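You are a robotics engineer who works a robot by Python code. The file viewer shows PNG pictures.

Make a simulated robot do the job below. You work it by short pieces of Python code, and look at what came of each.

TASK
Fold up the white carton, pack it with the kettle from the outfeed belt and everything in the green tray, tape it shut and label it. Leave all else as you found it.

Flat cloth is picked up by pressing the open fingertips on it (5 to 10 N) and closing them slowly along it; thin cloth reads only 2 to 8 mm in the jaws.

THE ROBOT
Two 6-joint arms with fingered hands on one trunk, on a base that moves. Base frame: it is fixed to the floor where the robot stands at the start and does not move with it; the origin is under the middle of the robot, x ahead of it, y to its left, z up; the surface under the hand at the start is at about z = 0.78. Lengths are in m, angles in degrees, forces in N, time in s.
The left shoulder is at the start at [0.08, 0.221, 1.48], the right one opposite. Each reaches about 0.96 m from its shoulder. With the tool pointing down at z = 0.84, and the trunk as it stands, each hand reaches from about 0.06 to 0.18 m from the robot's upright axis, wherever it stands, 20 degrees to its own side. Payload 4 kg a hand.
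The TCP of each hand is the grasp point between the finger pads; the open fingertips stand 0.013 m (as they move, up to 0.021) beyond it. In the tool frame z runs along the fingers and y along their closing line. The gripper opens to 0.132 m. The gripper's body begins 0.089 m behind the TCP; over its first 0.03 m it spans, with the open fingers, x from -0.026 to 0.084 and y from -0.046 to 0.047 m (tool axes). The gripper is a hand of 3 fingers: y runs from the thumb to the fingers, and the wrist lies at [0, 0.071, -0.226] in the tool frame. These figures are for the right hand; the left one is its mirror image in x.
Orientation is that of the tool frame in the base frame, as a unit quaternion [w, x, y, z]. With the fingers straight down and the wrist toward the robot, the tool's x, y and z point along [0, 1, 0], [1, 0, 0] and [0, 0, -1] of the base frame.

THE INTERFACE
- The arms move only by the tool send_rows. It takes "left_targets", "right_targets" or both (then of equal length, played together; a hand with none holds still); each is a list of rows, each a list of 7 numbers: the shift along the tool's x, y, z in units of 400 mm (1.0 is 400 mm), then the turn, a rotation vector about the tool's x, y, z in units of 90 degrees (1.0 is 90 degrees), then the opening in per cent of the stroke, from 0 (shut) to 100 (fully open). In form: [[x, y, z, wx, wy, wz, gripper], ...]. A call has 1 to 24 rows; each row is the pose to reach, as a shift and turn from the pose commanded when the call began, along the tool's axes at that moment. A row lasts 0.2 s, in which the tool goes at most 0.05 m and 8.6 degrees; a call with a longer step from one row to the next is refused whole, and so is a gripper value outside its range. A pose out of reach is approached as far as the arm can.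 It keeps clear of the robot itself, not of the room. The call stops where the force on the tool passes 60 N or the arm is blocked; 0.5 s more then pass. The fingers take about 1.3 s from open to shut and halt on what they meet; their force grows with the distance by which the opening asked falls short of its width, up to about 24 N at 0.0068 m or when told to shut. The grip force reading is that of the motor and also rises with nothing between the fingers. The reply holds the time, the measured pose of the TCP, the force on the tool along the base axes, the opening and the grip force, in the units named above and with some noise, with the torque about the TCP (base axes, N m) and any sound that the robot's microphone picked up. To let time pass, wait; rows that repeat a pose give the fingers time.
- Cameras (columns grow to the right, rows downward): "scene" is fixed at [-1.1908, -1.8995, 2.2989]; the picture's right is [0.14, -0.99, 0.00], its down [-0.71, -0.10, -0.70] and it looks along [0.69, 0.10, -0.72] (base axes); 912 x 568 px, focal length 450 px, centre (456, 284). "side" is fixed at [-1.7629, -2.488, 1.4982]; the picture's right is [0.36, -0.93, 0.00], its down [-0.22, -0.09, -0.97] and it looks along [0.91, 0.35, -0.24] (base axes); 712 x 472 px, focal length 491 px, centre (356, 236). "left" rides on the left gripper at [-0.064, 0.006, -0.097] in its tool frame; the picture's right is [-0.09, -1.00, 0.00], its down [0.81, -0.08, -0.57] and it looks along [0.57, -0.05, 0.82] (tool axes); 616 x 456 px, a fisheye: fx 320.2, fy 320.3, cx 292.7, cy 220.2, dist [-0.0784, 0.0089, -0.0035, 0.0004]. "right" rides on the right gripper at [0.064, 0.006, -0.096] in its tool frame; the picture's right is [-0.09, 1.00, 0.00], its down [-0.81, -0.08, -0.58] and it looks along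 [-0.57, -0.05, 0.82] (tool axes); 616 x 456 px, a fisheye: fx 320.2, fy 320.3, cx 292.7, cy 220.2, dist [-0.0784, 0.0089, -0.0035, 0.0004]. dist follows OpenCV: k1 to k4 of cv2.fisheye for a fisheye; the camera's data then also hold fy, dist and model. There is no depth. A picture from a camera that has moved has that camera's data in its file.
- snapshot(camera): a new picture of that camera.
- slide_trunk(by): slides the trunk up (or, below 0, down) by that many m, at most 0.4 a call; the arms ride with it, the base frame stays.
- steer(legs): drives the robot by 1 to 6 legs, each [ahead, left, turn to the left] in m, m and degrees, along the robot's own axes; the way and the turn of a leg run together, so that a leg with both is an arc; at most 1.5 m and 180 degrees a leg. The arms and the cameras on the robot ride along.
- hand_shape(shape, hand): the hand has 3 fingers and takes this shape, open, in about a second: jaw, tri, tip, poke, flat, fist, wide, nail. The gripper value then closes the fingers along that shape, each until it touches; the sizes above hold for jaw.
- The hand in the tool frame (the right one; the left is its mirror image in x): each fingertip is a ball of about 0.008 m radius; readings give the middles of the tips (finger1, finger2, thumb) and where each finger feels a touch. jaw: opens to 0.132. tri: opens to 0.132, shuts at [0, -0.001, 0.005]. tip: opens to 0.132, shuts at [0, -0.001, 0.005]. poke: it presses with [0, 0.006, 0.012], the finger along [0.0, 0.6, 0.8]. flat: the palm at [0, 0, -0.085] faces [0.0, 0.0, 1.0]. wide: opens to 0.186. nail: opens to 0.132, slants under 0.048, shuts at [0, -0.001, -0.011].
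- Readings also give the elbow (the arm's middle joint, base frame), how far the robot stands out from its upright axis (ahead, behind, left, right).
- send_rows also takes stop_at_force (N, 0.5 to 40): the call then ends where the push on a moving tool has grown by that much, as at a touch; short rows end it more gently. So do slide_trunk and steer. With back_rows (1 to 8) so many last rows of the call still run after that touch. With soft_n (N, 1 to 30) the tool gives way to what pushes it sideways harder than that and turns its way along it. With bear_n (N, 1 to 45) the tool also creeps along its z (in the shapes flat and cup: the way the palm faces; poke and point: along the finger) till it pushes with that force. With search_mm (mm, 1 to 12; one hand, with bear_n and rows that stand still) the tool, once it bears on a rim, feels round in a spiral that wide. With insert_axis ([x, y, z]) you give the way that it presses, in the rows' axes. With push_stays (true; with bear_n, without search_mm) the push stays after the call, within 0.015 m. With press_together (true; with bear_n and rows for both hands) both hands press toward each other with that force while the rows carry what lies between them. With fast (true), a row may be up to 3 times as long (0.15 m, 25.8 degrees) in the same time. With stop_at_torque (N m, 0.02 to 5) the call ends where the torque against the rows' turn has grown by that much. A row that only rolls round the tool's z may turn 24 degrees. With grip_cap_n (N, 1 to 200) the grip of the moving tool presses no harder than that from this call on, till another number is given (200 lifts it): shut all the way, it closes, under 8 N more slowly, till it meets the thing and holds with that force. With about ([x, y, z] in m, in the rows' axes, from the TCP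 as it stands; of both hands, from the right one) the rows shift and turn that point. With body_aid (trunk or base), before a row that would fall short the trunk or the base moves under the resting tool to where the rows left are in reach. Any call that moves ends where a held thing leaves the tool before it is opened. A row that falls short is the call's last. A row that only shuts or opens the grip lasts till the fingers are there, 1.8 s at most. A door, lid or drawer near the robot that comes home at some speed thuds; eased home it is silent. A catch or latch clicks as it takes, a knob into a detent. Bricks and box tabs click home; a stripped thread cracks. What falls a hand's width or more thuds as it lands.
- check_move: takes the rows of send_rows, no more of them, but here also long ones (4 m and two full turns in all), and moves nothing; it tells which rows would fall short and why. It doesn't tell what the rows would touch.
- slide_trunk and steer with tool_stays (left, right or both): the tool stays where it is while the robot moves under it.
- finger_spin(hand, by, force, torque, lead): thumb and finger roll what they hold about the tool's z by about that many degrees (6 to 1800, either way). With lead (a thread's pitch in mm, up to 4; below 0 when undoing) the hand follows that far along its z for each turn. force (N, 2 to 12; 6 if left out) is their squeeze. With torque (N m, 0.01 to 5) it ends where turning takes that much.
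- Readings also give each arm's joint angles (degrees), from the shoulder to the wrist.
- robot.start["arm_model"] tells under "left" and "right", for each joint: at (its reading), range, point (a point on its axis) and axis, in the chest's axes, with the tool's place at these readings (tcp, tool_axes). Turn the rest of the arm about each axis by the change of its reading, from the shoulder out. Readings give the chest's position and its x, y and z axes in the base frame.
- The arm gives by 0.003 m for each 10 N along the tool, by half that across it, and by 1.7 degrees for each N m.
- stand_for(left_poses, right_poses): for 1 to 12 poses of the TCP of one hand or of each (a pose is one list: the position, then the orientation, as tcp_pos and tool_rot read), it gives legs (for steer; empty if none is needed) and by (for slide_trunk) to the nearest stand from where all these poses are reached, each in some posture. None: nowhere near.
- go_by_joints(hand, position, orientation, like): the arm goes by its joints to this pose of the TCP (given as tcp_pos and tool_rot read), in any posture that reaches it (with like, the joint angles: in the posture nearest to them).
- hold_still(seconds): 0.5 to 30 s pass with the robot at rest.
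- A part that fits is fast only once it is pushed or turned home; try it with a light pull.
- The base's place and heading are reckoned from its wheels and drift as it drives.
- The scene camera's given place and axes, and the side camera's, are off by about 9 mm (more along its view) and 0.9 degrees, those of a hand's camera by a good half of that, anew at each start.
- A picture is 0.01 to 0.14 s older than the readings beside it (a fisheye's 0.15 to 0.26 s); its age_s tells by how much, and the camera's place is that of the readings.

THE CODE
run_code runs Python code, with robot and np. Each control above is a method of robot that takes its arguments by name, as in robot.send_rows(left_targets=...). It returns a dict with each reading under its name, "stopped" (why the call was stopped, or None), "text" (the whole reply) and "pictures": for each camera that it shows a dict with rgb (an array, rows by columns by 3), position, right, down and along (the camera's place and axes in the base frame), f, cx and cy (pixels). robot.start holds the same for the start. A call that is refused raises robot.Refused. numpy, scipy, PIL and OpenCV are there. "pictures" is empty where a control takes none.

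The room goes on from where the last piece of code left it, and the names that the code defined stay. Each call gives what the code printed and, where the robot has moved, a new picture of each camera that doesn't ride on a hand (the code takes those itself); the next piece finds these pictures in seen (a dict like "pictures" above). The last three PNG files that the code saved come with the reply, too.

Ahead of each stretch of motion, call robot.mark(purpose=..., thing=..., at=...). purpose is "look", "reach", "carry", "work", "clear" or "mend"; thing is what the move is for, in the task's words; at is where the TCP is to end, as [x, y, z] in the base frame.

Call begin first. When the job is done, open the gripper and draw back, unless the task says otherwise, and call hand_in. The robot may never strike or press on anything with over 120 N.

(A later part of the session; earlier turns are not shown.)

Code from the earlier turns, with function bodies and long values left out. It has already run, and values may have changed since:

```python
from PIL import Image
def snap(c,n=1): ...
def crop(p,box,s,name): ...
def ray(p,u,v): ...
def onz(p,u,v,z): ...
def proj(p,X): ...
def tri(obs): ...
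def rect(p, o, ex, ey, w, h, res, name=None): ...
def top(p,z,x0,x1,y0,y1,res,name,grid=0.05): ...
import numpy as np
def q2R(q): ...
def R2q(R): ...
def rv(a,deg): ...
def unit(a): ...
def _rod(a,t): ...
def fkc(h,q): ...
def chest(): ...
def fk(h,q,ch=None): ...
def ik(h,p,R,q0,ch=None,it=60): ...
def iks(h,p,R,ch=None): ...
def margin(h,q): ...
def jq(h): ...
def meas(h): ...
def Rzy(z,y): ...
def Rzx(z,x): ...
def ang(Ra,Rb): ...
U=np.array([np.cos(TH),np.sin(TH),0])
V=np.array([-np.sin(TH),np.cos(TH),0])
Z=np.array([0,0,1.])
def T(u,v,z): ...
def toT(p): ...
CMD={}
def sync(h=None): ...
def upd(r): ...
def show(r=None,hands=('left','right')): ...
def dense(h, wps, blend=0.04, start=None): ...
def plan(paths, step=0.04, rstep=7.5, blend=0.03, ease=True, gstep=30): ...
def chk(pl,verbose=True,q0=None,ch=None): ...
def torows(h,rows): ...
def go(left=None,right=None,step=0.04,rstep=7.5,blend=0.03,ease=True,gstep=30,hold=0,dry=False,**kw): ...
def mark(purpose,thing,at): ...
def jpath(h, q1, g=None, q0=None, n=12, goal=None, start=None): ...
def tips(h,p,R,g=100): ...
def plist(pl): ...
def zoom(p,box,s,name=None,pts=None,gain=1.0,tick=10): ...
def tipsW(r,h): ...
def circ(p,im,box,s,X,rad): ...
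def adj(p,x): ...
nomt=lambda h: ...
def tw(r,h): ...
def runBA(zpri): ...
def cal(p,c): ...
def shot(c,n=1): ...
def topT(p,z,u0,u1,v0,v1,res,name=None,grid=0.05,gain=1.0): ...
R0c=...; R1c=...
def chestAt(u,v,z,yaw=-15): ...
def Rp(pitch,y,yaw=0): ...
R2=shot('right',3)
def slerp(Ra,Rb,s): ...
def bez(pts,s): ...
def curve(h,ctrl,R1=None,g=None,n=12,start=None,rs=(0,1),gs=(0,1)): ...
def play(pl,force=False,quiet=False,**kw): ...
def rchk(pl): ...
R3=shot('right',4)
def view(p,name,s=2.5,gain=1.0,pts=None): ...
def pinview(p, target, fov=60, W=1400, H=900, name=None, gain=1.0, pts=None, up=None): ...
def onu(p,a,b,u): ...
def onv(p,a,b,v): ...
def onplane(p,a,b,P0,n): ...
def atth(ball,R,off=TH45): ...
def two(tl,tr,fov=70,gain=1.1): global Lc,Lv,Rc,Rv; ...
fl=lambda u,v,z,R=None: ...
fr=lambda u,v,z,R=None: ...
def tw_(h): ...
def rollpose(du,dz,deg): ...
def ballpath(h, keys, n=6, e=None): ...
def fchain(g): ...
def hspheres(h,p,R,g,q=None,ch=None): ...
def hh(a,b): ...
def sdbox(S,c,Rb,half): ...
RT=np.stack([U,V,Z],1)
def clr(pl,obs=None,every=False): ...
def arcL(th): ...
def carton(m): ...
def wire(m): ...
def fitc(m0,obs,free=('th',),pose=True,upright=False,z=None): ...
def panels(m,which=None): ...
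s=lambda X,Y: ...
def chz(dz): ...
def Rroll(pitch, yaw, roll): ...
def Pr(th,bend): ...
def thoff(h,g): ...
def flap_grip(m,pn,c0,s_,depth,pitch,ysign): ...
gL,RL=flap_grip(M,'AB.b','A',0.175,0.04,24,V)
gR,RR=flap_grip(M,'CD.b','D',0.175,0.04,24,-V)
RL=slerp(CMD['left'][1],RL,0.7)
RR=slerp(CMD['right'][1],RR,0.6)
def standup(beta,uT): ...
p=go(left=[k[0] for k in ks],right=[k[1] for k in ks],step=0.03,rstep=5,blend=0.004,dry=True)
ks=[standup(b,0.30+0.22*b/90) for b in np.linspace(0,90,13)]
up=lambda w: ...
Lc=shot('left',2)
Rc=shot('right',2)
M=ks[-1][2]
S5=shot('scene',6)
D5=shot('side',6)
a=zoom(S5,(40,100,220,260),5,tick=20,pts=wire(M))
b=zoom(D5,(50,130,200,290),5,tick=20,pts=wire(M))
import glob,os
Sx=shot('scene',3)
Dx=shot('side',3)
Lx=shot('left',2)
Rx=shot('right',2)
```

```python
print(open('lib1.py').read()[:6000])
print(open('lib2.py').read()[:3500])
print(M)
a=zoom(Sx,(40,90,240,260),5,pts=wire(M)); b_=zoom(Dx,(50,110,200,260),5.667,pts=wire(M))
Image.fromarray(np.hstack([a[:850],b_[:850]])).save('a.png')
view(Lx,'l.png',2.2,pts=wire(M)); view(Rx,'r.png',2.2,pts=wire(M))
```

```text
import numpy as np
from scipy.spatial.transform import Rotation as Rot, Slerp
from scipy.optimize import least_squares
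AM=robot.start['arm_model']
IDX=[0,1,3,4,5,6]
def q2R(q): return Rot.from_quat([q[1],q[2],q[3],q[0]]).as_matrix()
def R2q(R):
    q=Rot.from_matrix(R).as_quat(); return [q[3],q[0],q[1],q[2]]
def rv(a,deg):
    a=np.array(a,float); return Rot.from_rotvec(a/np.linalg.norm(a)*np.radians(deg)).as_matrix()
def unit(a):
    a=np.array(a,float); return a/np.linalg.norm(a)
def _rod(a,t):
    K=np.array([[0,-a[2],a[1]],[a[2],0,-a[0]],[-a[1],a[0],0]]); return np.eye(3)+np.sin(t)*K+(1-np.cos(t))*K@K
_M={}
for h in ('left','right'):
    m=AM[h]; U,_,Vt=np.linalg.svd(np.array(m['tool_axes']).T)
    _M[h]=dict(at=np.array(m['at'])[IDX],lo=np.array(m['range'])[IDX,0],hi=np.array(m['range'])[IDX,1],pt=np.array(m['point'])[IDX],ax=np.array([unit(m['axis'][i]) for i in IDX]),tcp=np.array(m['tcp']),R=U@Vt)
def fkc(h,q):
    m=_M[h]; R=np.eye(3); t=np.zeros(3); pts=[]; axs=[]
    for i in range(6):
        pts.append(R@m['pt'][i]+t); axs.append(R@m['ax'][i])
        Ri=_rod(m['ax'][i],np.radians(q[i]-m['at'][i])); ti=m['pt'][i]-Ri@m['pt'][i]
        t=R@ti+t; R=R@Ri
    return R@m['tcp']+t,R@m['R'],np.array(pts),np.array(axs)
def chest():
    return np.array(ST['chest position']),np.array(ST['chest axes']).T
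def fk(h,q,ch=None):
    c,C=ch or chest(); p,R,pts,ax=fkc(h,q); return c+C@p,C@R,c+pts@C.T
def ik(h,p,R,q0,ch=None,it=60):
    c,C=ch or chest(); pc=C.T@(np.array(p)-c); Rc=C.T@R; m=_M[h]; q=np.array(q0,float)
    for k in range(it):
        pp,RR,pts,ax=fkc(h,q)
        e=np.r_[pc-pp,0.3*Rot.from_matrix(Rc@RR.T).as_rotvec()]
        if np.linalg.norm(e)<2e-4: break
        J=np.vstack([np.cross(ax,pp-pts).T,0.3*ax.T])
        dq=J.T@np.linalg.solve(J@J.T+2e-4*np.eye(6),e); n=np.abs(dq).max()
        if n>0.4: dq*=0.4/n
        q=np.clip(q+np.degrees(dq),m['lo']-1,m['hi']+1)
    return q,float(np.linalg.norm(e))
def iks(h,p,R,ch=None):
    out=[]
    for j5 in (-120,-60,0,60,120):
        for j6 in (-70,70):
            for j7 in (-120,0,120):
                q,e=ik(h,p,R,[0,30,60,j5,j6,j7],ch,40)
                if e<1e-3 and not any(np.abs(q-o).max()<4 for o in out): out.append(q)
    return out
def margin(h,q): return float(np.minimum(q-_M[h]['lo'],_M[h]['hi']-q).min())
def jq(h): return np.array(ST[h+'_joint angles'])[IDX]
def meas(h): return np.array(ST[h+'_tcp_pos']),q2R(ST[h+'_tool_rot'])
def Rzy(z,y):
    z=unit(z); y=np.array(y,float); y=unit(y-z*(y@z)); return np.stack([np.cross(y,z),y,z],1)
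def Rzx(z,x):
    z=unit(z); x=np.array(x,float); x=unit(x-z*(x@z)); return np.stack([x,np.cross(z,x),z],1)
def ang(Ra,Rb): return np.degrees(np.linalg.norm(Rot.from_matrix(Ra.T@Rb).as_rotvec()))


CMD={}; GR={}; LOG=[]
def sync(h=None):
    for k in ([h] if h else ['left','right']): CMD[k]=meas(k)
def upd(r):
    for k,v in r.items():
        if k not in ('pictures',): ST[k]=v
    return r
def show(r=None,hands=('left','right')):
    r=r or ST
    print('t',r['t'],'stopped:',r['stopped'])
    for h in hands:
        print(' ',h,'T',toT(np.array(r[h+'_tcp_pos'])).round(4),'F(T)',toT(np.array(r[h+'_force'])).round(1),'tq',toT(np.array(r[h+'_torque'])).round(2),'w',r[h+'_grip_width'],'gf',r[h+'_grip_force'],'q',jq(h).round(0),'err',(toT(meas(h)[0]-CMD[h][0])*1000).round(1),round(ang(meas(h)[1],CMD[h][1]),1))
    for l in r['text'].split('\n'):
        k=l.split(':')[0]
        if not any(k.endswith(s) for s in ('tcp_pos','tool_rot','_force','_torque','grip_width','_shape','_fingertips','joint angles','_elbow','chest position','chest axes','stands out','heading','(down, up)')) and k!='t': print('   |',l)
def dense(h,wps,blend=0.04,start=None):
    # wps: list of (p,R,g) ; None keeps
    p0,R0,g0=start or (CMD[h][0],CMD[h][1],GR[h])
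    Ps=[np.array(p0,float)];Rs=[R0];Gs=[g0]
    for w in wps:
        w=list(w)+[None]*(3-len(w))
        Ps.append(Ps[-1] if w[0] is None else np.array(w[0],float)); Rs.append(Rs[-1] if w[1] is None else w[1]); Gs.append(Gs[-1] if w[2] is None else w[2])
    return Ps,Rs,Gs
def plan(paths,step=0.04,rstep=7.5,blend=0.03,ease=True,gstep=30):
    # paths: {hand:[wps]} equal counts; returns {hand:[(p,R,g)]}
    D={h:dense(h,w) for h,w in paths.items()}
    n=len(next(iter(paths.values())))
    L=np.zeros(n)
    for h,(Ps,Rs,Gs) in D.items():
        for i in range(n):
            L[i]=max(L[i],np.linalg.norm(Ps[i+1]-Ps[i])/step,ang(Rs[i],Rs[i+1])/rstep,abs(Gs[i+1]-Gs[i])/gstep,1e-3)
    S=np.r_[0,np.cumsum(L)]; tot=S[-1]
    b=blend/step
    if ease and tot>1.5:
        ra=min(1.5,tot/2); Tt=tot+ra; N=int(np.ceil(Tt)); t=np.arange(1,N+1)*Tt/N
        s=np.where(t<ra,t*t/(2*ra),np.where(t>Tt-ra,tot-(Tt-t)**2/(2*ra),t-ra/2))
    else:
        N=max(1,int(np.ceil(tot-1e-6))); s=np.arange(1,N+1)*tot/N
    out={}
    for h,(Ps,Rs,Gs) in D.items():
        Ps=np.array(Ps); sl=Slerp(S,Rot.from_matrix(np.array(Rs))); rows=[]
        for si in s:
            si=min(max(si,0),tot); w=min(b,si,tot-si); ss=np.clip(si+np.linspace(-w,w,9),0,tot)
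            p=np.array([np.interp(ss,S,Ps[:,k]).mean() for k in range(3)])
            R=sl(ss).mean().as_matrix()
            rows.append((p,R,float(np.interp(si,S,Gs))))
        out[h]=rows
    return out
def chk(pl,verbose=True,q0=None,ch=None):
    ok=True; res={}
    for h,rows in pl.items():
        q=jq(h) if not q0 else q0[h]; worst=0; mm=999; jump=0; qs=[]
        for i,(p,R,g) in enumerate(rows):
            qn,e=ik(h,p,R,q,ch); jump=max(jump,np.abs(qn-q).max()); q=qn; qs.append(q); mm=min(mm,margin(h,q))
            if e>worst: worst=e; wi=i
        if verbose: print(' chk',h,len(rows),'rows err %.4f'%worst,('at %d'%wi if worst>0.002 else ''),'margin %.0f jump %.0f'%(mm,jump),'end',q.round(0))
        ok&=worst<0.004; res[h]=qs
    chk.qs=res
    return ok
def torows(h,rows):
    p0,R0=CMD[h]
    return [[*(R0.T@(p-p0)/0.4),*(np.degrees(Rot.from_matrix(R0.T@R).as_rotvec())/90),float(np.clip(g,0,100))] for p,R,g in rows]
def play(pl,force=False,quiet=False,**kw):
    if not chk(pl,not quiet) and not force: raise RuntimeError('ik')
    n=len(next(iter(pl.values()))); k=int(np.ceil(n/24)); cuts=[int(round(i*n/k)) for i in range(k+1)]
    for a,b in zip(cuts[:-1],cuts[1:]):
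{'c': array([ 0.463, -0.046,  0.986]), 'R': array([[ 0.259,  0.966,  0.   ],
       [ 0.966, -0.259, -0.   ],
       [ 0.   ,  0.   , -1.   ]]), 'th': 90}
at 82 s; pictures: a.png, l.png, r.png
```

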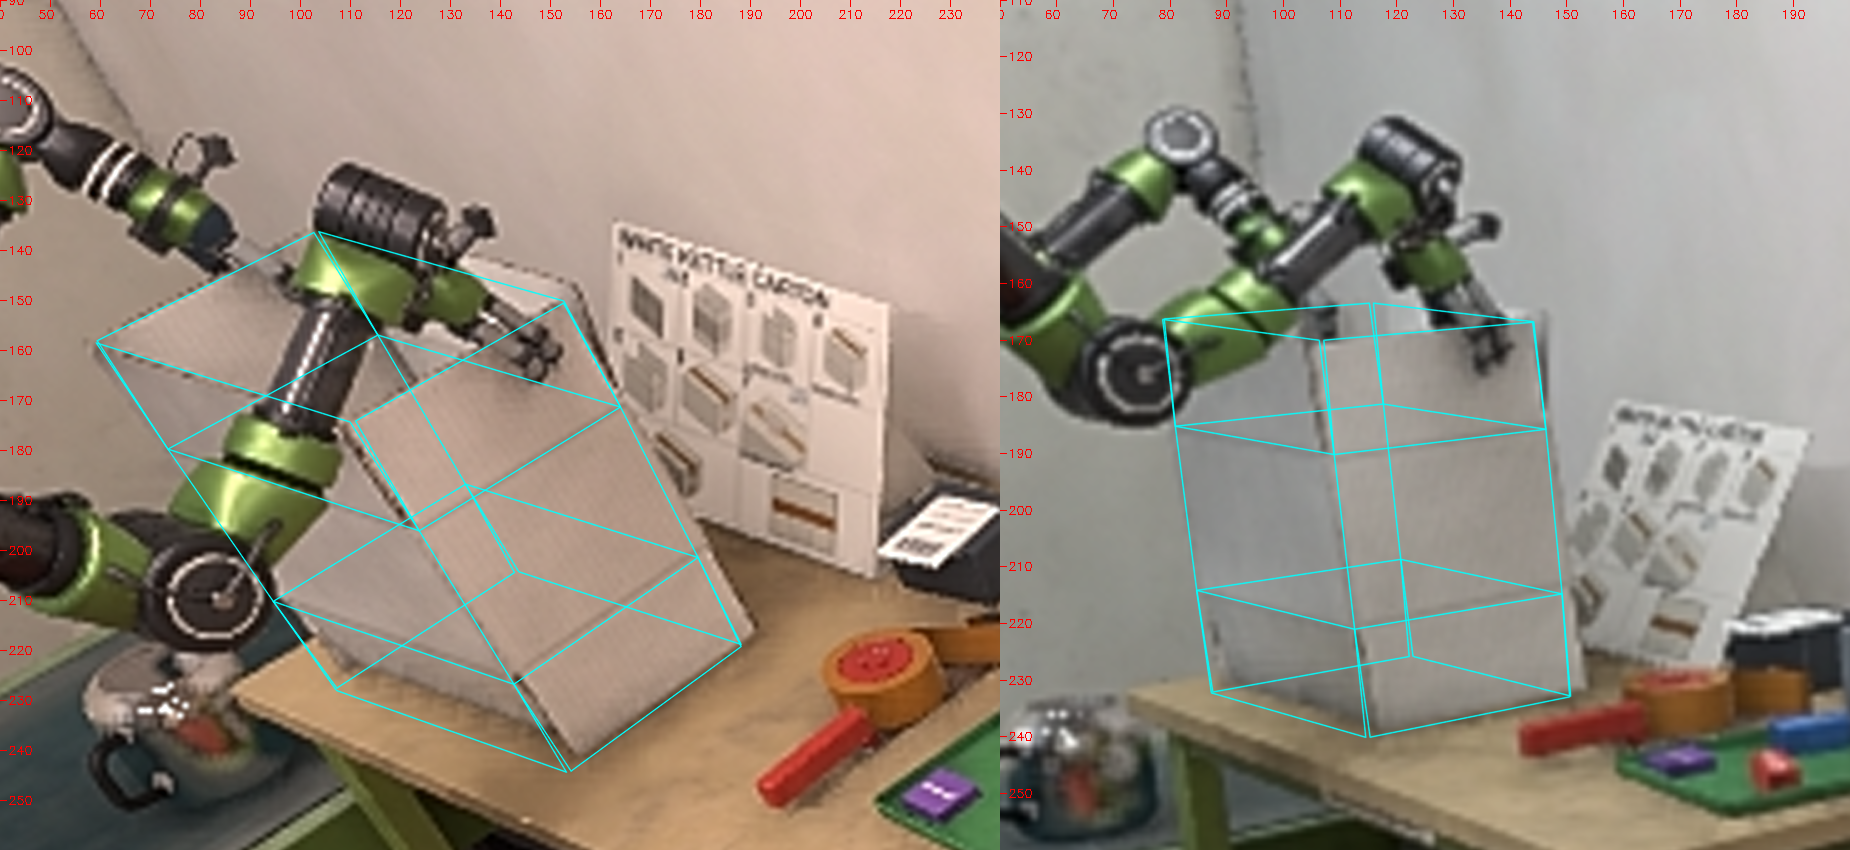

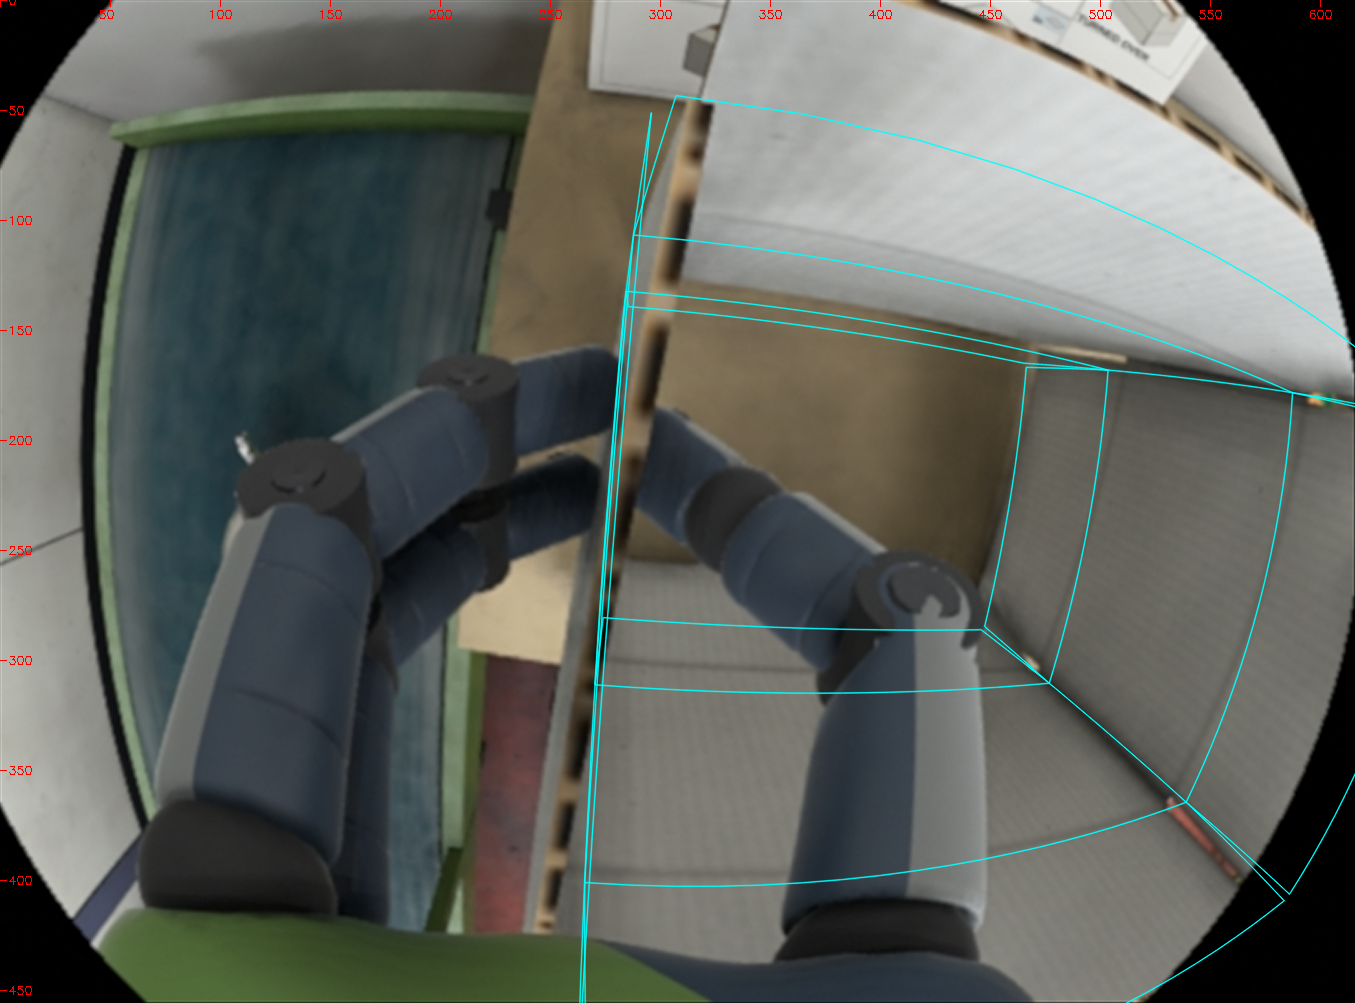

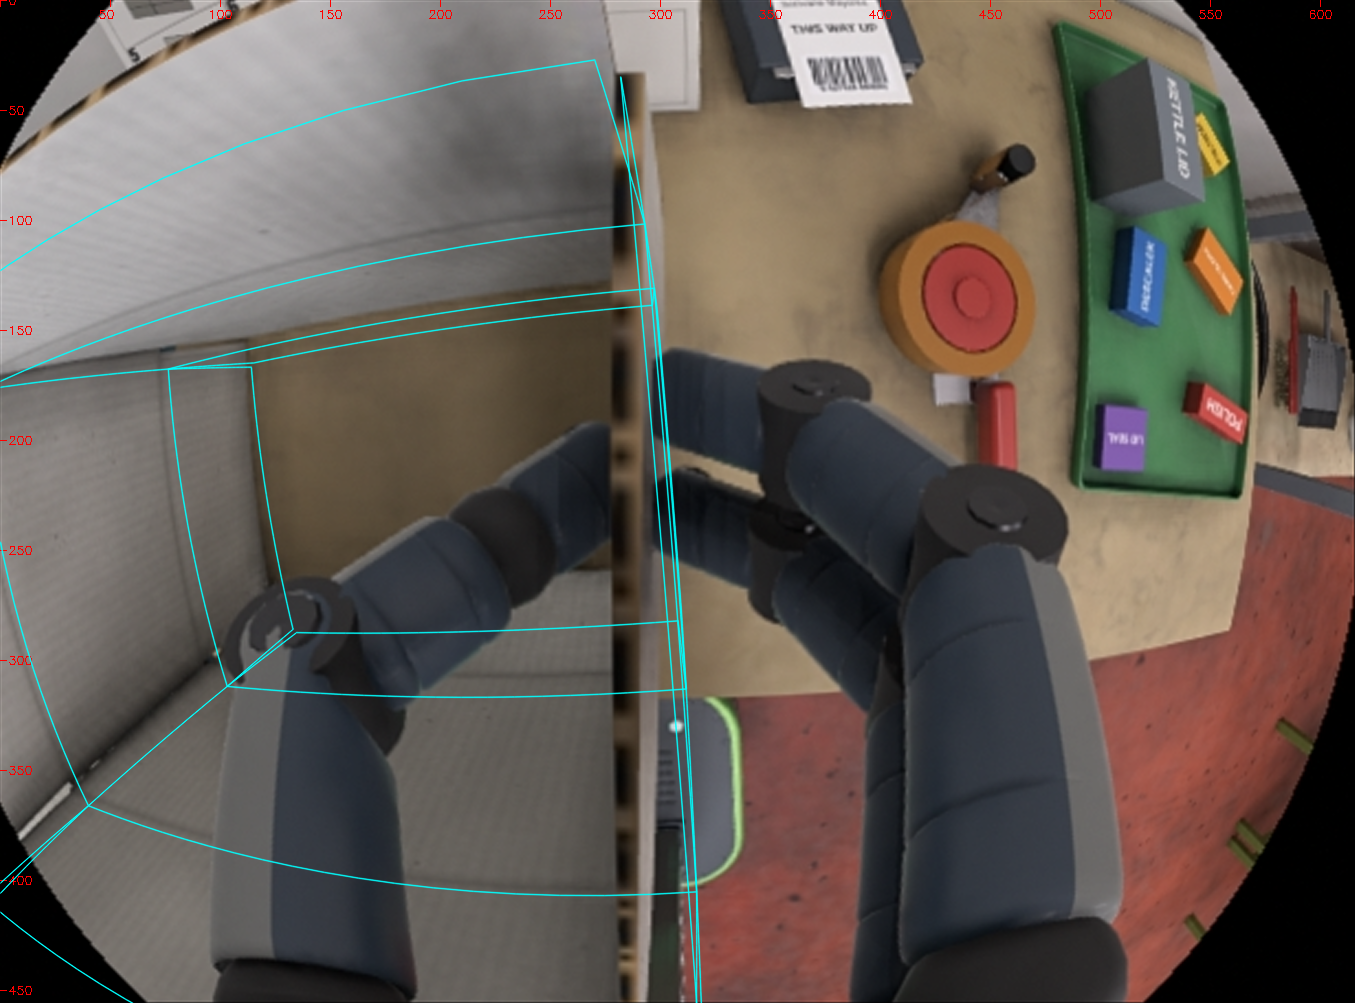

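```python
obs=[(Lx,'C.t',511,163),(Lx,'CD.t.C',469,158),(Lx,'D.t',471,305),(Lx,'D.b',531,364),(Lx,'C.b',595,180),
(Rx,'B.t',73,159),(Rx,'AB.t.B',113,155),(Rx,'A.t',99,297),(Rx,'A.b',32,360),(Rx,'CD.b.C',285,33),(Lx,'AB.b.B',317,45),
(Sx,'CD.t.C',191.3,216),(Sx,'CD.t.D',155,241),(Sx,'D.t',145,224.5),(Sx,'C.t',181,199),(Sx,'CD.b.D',111,173),(Sx,'DA.b.A',61,157),
(Dx,'CD.t.C',153.5,231.5),(Dx,'CD.t.D',117,239),(Dx,'CD.b.D',106.5,170)]
M1=fitc({**M,'DA.t':12,'BC.b':-10},obs,free=('th','AB.b','CD.b'))
P=carton(M1)
for k_ in P: print(k_,toT(P[k_]).round(4))
a=zoom(Sx,(40,90,240,260),5,pts=wire(M1)); b_=zoom(Dx,(50,110,200,260),5.667,pts=wire(M1))
Image.fromarray(np.hstack([a[:850],b_[:850]])).save('a.png')
view(Lx,'l.png',2.2,pts=wire(M1)); view(Rx,'r.png',2.2,pts=wire(M1))
show()
```

```text
fit c [0.469 0.079 0.99 ] e1 [0.01 1.   0.  ] a [ 0.047 -0.    -0.999] {'th': np.float64(86.3), 'AB.b': np.float64(0.4), 'CD.b': np.float64(1.1)} res [1.  1.1 1.  1.2 1.1 0.9 0.2 2.5 1.  0.8 0.8 1.  0.9 1.9 0.3 2.4 3.  0.7 0.6 1.2]
A.b [0.353 0.252 1.074]
B.b [0.581 0.235 1.085]
C.b [ 0.577 -0.094  1.085]
D.b [ 0.349 -0.077  1.074]
AB.b.A [0.35  0.251 1.188]
AB.b.B [0.572 0.234 1.198]
BC.b.B [0.595 0.232 1.198]
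BC.b.C [ 0.592 -0.091  1.198]
CD.b.C [ 0.569 -0.092  1.198]
CD.b.D [ 0.347 -0.075  1.188]
DA.b.D [ 0.344 -0.074  1.188]
DA.b.A [0.347 0.249 1.188]
A.t [0.361 0.252 0.895]
B.t [0.589 0.235 0.906]
C.t [ 0.586 -0.094  0.906]
D.t [ 0.358 -0.077  0.895]
AB.t.A [0.37  0.252 0.781]
AB.t.B [0.592 0.235 0.792]
BC.t.B [0.595 0.232 0.792]
BC.t.C [ 0.591 -0.091  0.792]
CD.t.C [ 0.588 -0.094  0.792]
CD.t.D [ 0.366 -0.077  0.781]
DA.t.D [ 0.387 -0.074  0.785]
DA.t.A [0.39  0.249 0.785]
t 82.2 stopped: None
  left T [0.52  0.242 1.155] F(T) [-0.7  1.2 -0.8] tq [ 0.06 -0.07 -0.04] w 0.0054 gf 24.1 q [   2.   34.   92.   42. -100.   96.] err [0.5 2.1 0. ] 0.3
  right T [ 0.517 -0.088  1.159] F(T) [ 3.1 -0.4  2.5] tq [-0.02 -0.07 -0.07] w 0.0085 gf 23.9 q [  1.  34.  94.  41. -99.  97.] err [-3.1  1.2  3.9] 0.5
   | left_mean force: [0.05, 0.87, -0.95]
   | left_touch: [[-0.0105, -0.0005, 0.0036], [0.0105, 0.0021, 0.004], [-0.0008, -0.0021, 0.002]]
   | right_mean force: [1.91, -2.33, 3.56]
   | right_touch: [[0.0123, 0.0045, 0.0041], [-0.0113, 0.0034, 0.0041], [-0.0004, -0.0005, -0.0003]]
   | left joints allow a turn about the tool's z of: [20.0, -80.0]
   | right joints allow a turn about the tool's z of: [70.0, -20.0]
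at 82 s; pictures: a.png, l.png, r.png
```

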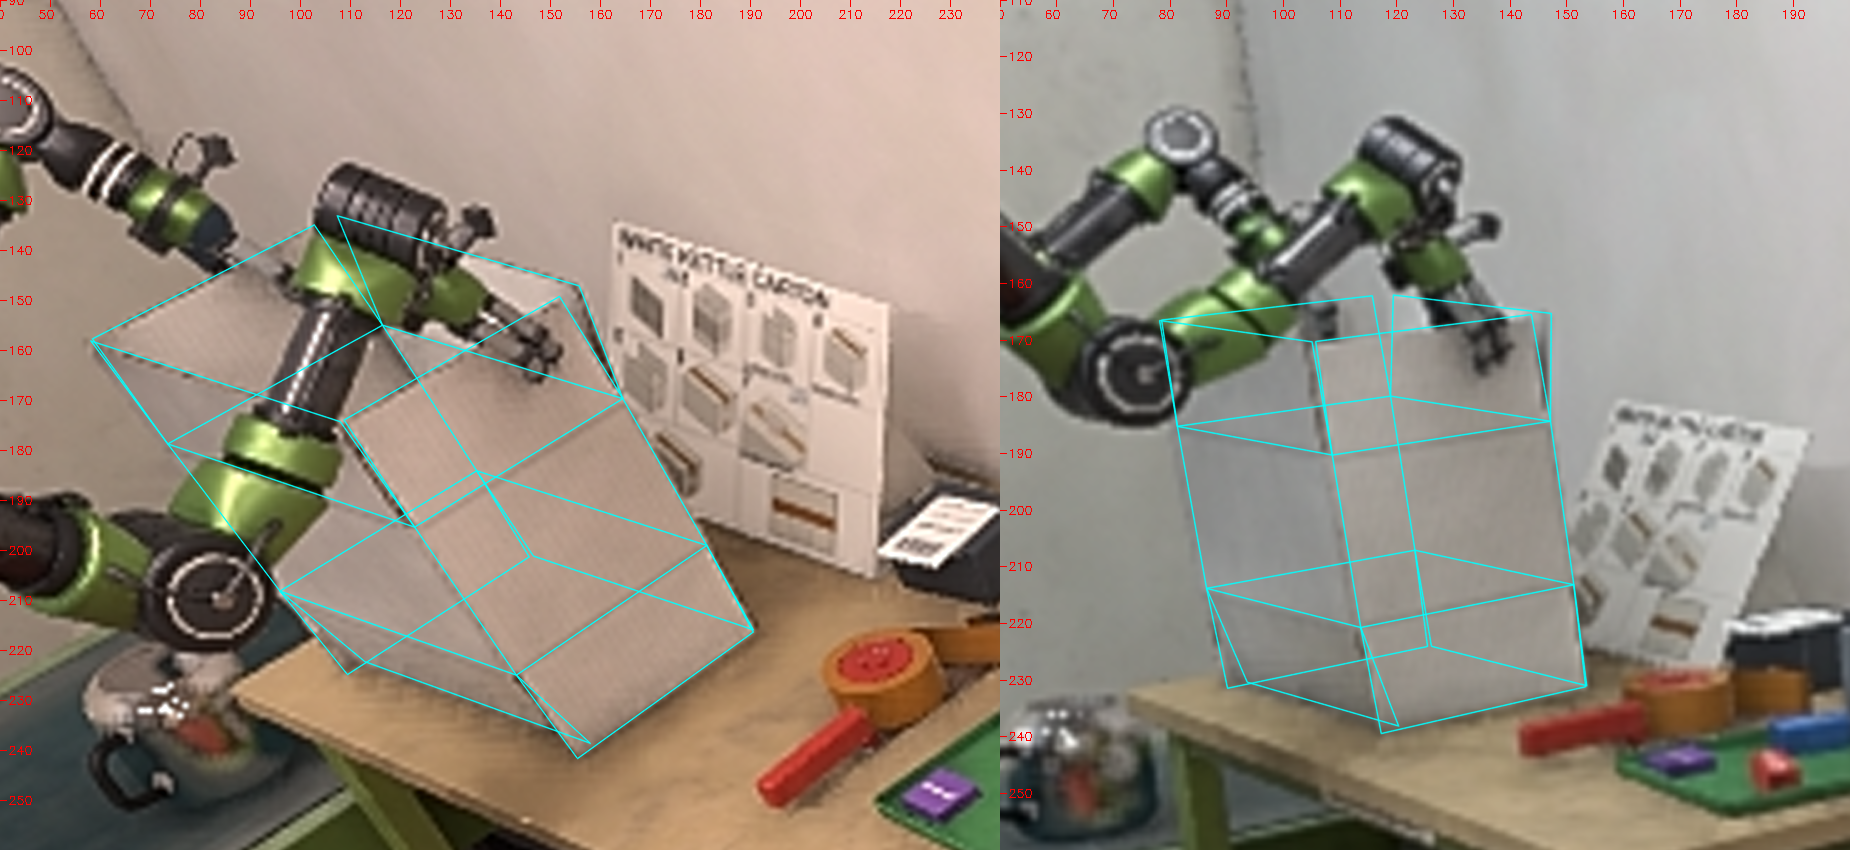

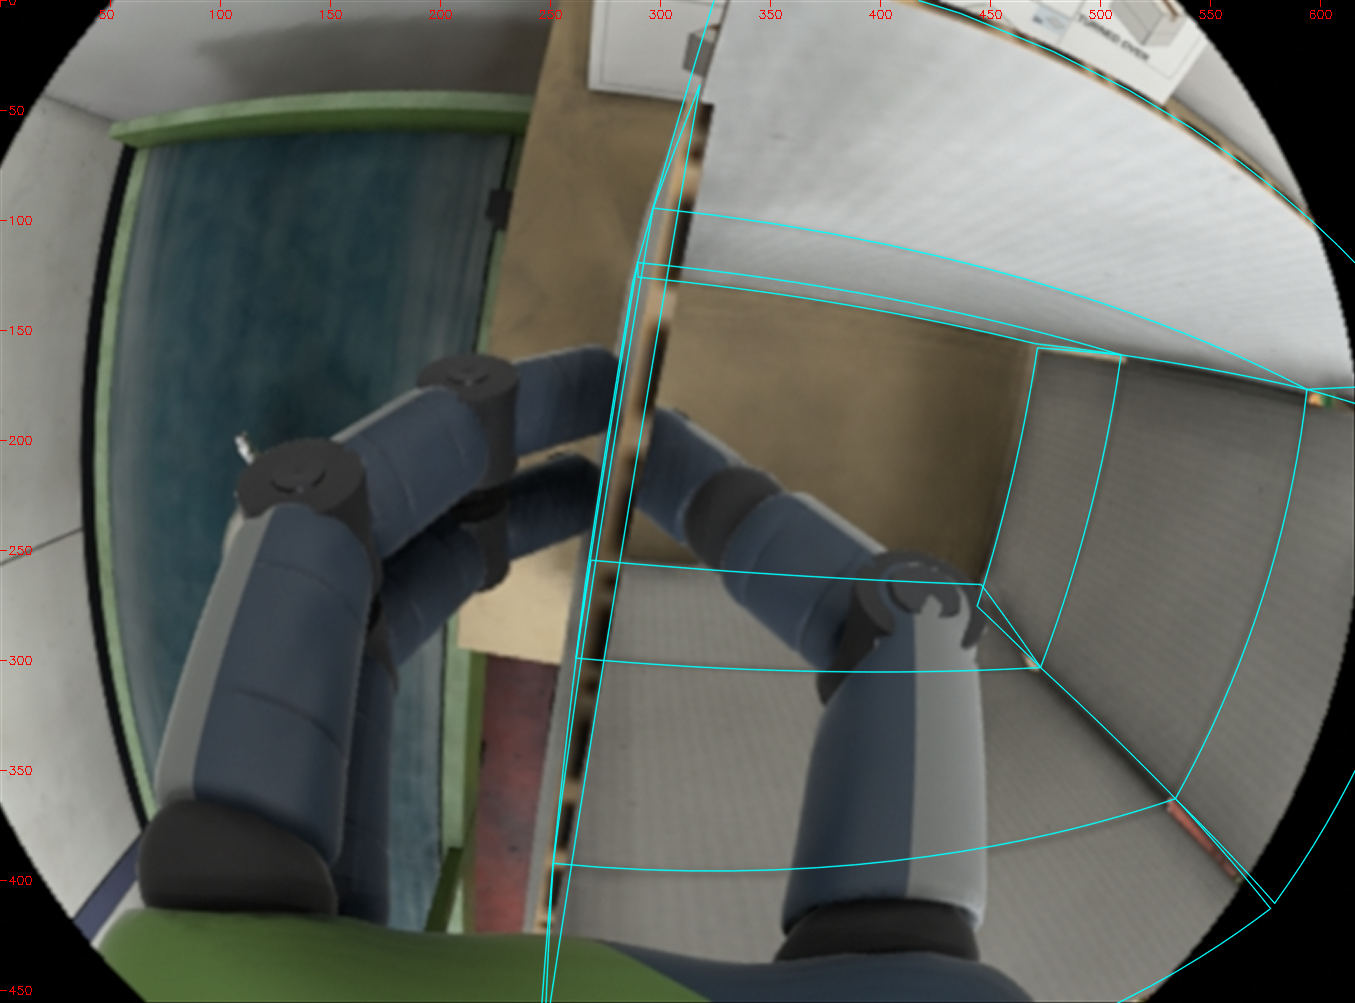

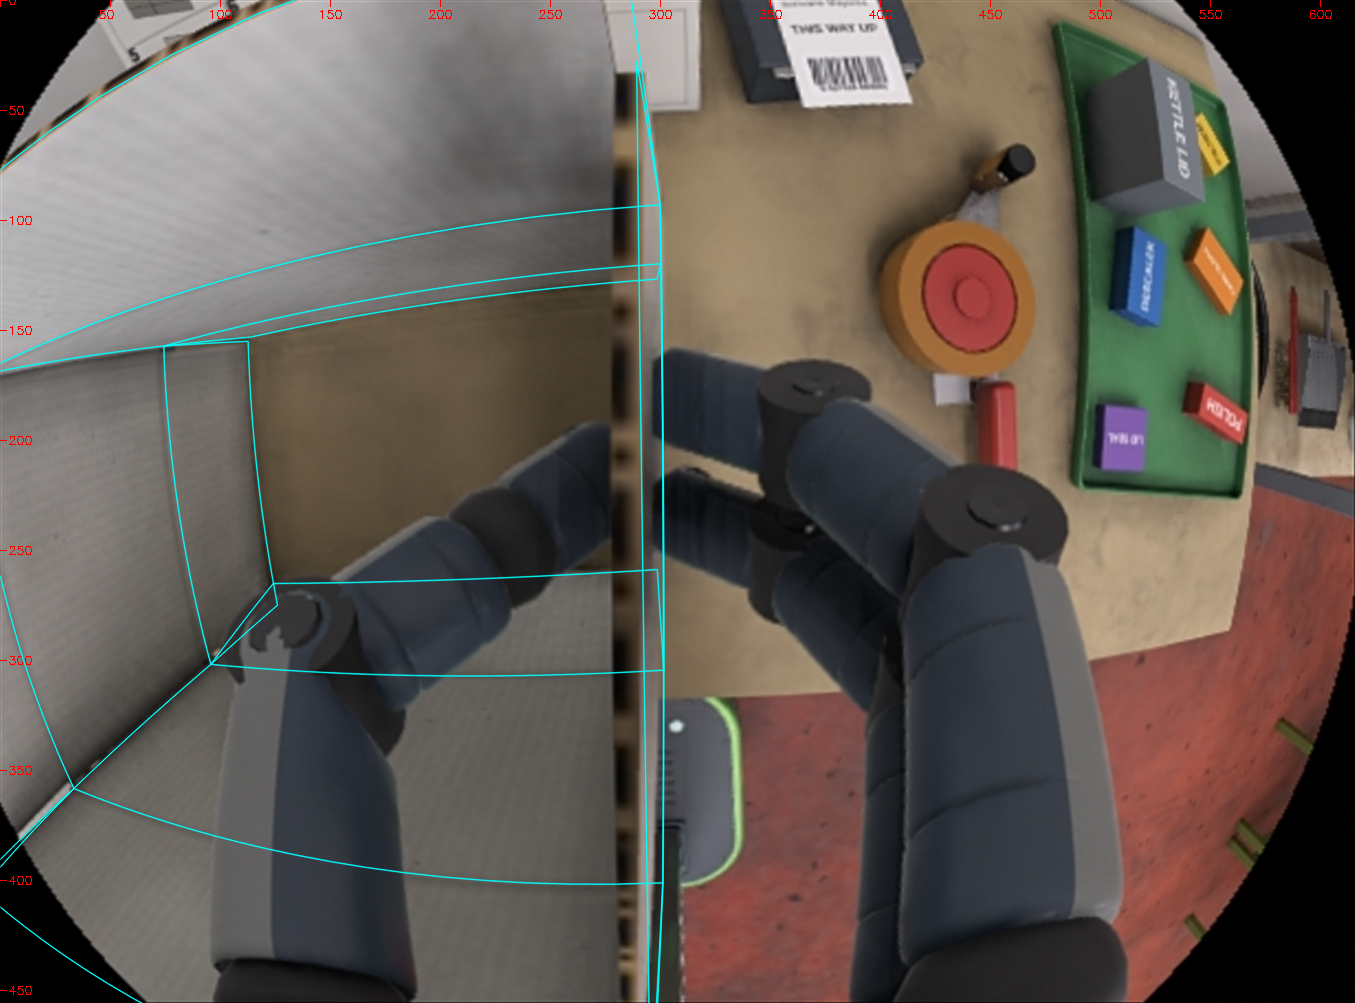

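```python
Rx8=shot('right',8); Sx8=shot('scene',8); Dx8=shot('side',8)
a=zoom(Rx8,(385,50,495,230),6,gain=1.3)
b_=zoom(Sx8,(185,200,255,260),12,gain=1.1); c_=zoom(Dx8,(135,215,205,250),12,gain=1.2)
im=np.zeros((1140,660+840,3),np.uint8); im[:1080,:660]=a; im[:720,660:]=b_; im[720:1140,660:]=c_
Image.fromarray(im).save('a.png')
pics=[(k_,v_) for k_,v_ in globals().items() if isinstance(v_,dict) and 'rgb' in v_ and 'position' in v_]
for k_,v_ in pics:
    try:
        q_=proj(v_,T(0.65,-0.35,0.81)); print(k_,toT(np.array(v_['position'])).round(2),q_.round(0),v_['rgb'].shape)
    except Exception as e: print(k_,e)
```

```text
S0 [-0.66 -2.14  2.3 ] [243. 221.] (568, 912, 3)
D0 [-1.06 -2.86  1.5 ] [184. 234.] (472, 712, 3)
L0 [0.53 0.39 0.97] [ 385. -221.] (456, 616, 3)
R0 [0.63 0.04 0.97] [255. 392.] (456, 616, 3)
R1 [0.48 0.03 1.05] [-23.  76.] (456, 616, 3)
S1 [-0.66 -2.14  2.3 ] [243. 221.] (568, 912, 3)
D1 [-1.06 -2.86  1.5 ] [184. 234.] (472, 712, 3)
S0c [-0.66 -2.15  2.3 ] [235. 219.] (568, 912, 3)
S1c [-0.66 -2.15  2.3 ] [235. 219.] (568, 912, 3)
D0c [-1.06 -2.86  1.5 ] [187. 232.] (472, 712, 3)
D1c [-1.06 -2.86  1.5 ] [187. 232.] (472, 712, 3)
R0c [0.63 0.04 0.97] [254. 393.] (456, 616, 3)
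R1c [0.48 0.03 1.05] [-27.  77.] (456, 616, 3)
L0c [0.53 0.39 0.98] [ 385. -221.] (456, 616, 3)
R2 [ 0.27 -0.02  1.05] [121. 134.] (456, 616, 3)
L2 [0.41 0.31 0.98] [ 180. -215.] (456, 616, 3)
S2 [-0.66 -2.15  2.3 ] [235. 219.] (568, 912, 3)
D2 [-1.06 -2.86  1.5 ] [187. 232.] (472, 712, 3)
L3 [0.13 0.12 0.83] [257. -42.] (456, 616, 3)
R3 [ 0.14 -0.02  0.89] [342. 304.] (456, 616, 3)
L3v [0.13 0.12 0.83] [1197.  305.] (900, 1400, 3)
R3v [ 0.14 -0.02  0.89] [850. 168.] (900, 1400, 3)
pv [0.18 0.03 0.87] [1226. -291.] (800, 1200, 3)
L4 [0.16 0.11 0.86] [246. -46.] (456, 616, 3)
R4 [0.18 0.03 0.87] [346. 368.] (456, 616, 3)
p_ [0.18 0.03 0.87] [346. 368.] (456, 616, 3)
Lc [0.54 0.24 1.28] [556. 153.] (456, 616, 3)
Rc [ 0.53 -0.09  1.27] [454.  88.] (456, 616, 3)
Lv [0.18 0.25 0.97] [896. 445.] (900, 1200, 3)
Rv [ 0.19 -0.08  0.98] [967. 492.] (900, 1200, 3)
S3 [-0.66 -2.15  2.3 ] [235. 219.] (568, 912, 3)
S4 [-0.66 -2.15  2.3 ] [235. 219.] (568, 912, 3)
S5 [-0.66 -2.15  2.3 ] [235. 219.] (568, 912, 3)
D5 [-1.06 -2.86  1.5 ] [187. 232.] (472, 712, 3)
Sx [-0.66 -2.15  2.3 ] [235. 219.] (568, 912, 3)
Dx [-1.06 -2.86  1.5 ] [187. 232.] (472, 712, 3)
Lx [0.54 0.24 1.28] [556. 153.] (456, 616, 3)
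Rx [ 0.53 -0.09  1.27] [454.  88.] (456, 616, 3)
Rx8 [ 0.53 -0.09  1.27] [454.  88.] (456, 616, 3)
Sx8 [-0.66 -2.15  2.3 ] [235. 219.] (568, 912, 3)
Dx8 [-1.06 -2.86  1.5 ] [187. 232.] (472, 712, 3)
at 82 s; pictures: a.png
```

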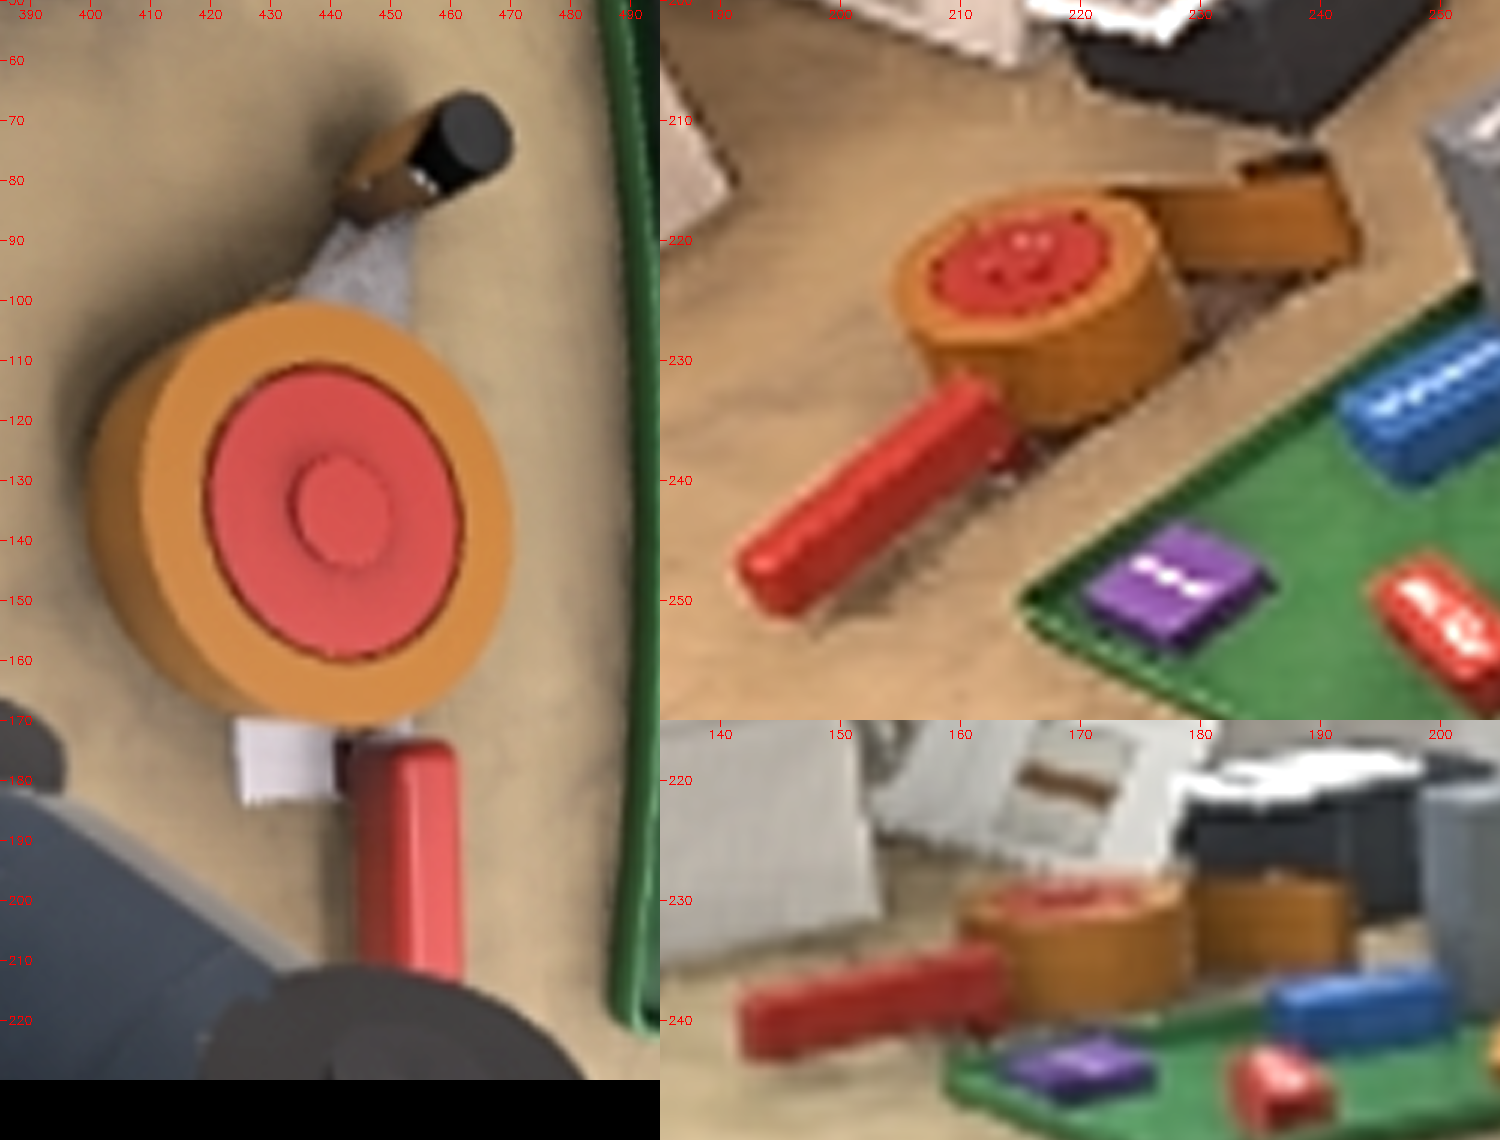

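```python
ims=[]
for p_ in (R0c,R1c,R2,R3):
    pv=pinview(p_,T(0.60,-0.33,0.81),35,900,560)
    ims.append(np.clip(pv['rgb']*1.2,0,255).astype(np.uint8))
Image.fromarray(np.vstack([np.hstack(ims[:2]),np.hstack(ims[2:])])).save('a.png')
i1=topT(Rx8,0.783,0.42,0.72,-0.42,-0.22,0.00033,grid=0.02,gain=1.3); i2=topT(Rx8,0.835,0.42,0.72,-0.42,-0.22,0.00033,grid=0.02,gain=1.3)
Image.fromarray(np.hstack([i1,i2])).save('b.png')
```

```text
at 82 s; pictures: a.png, b.png
```

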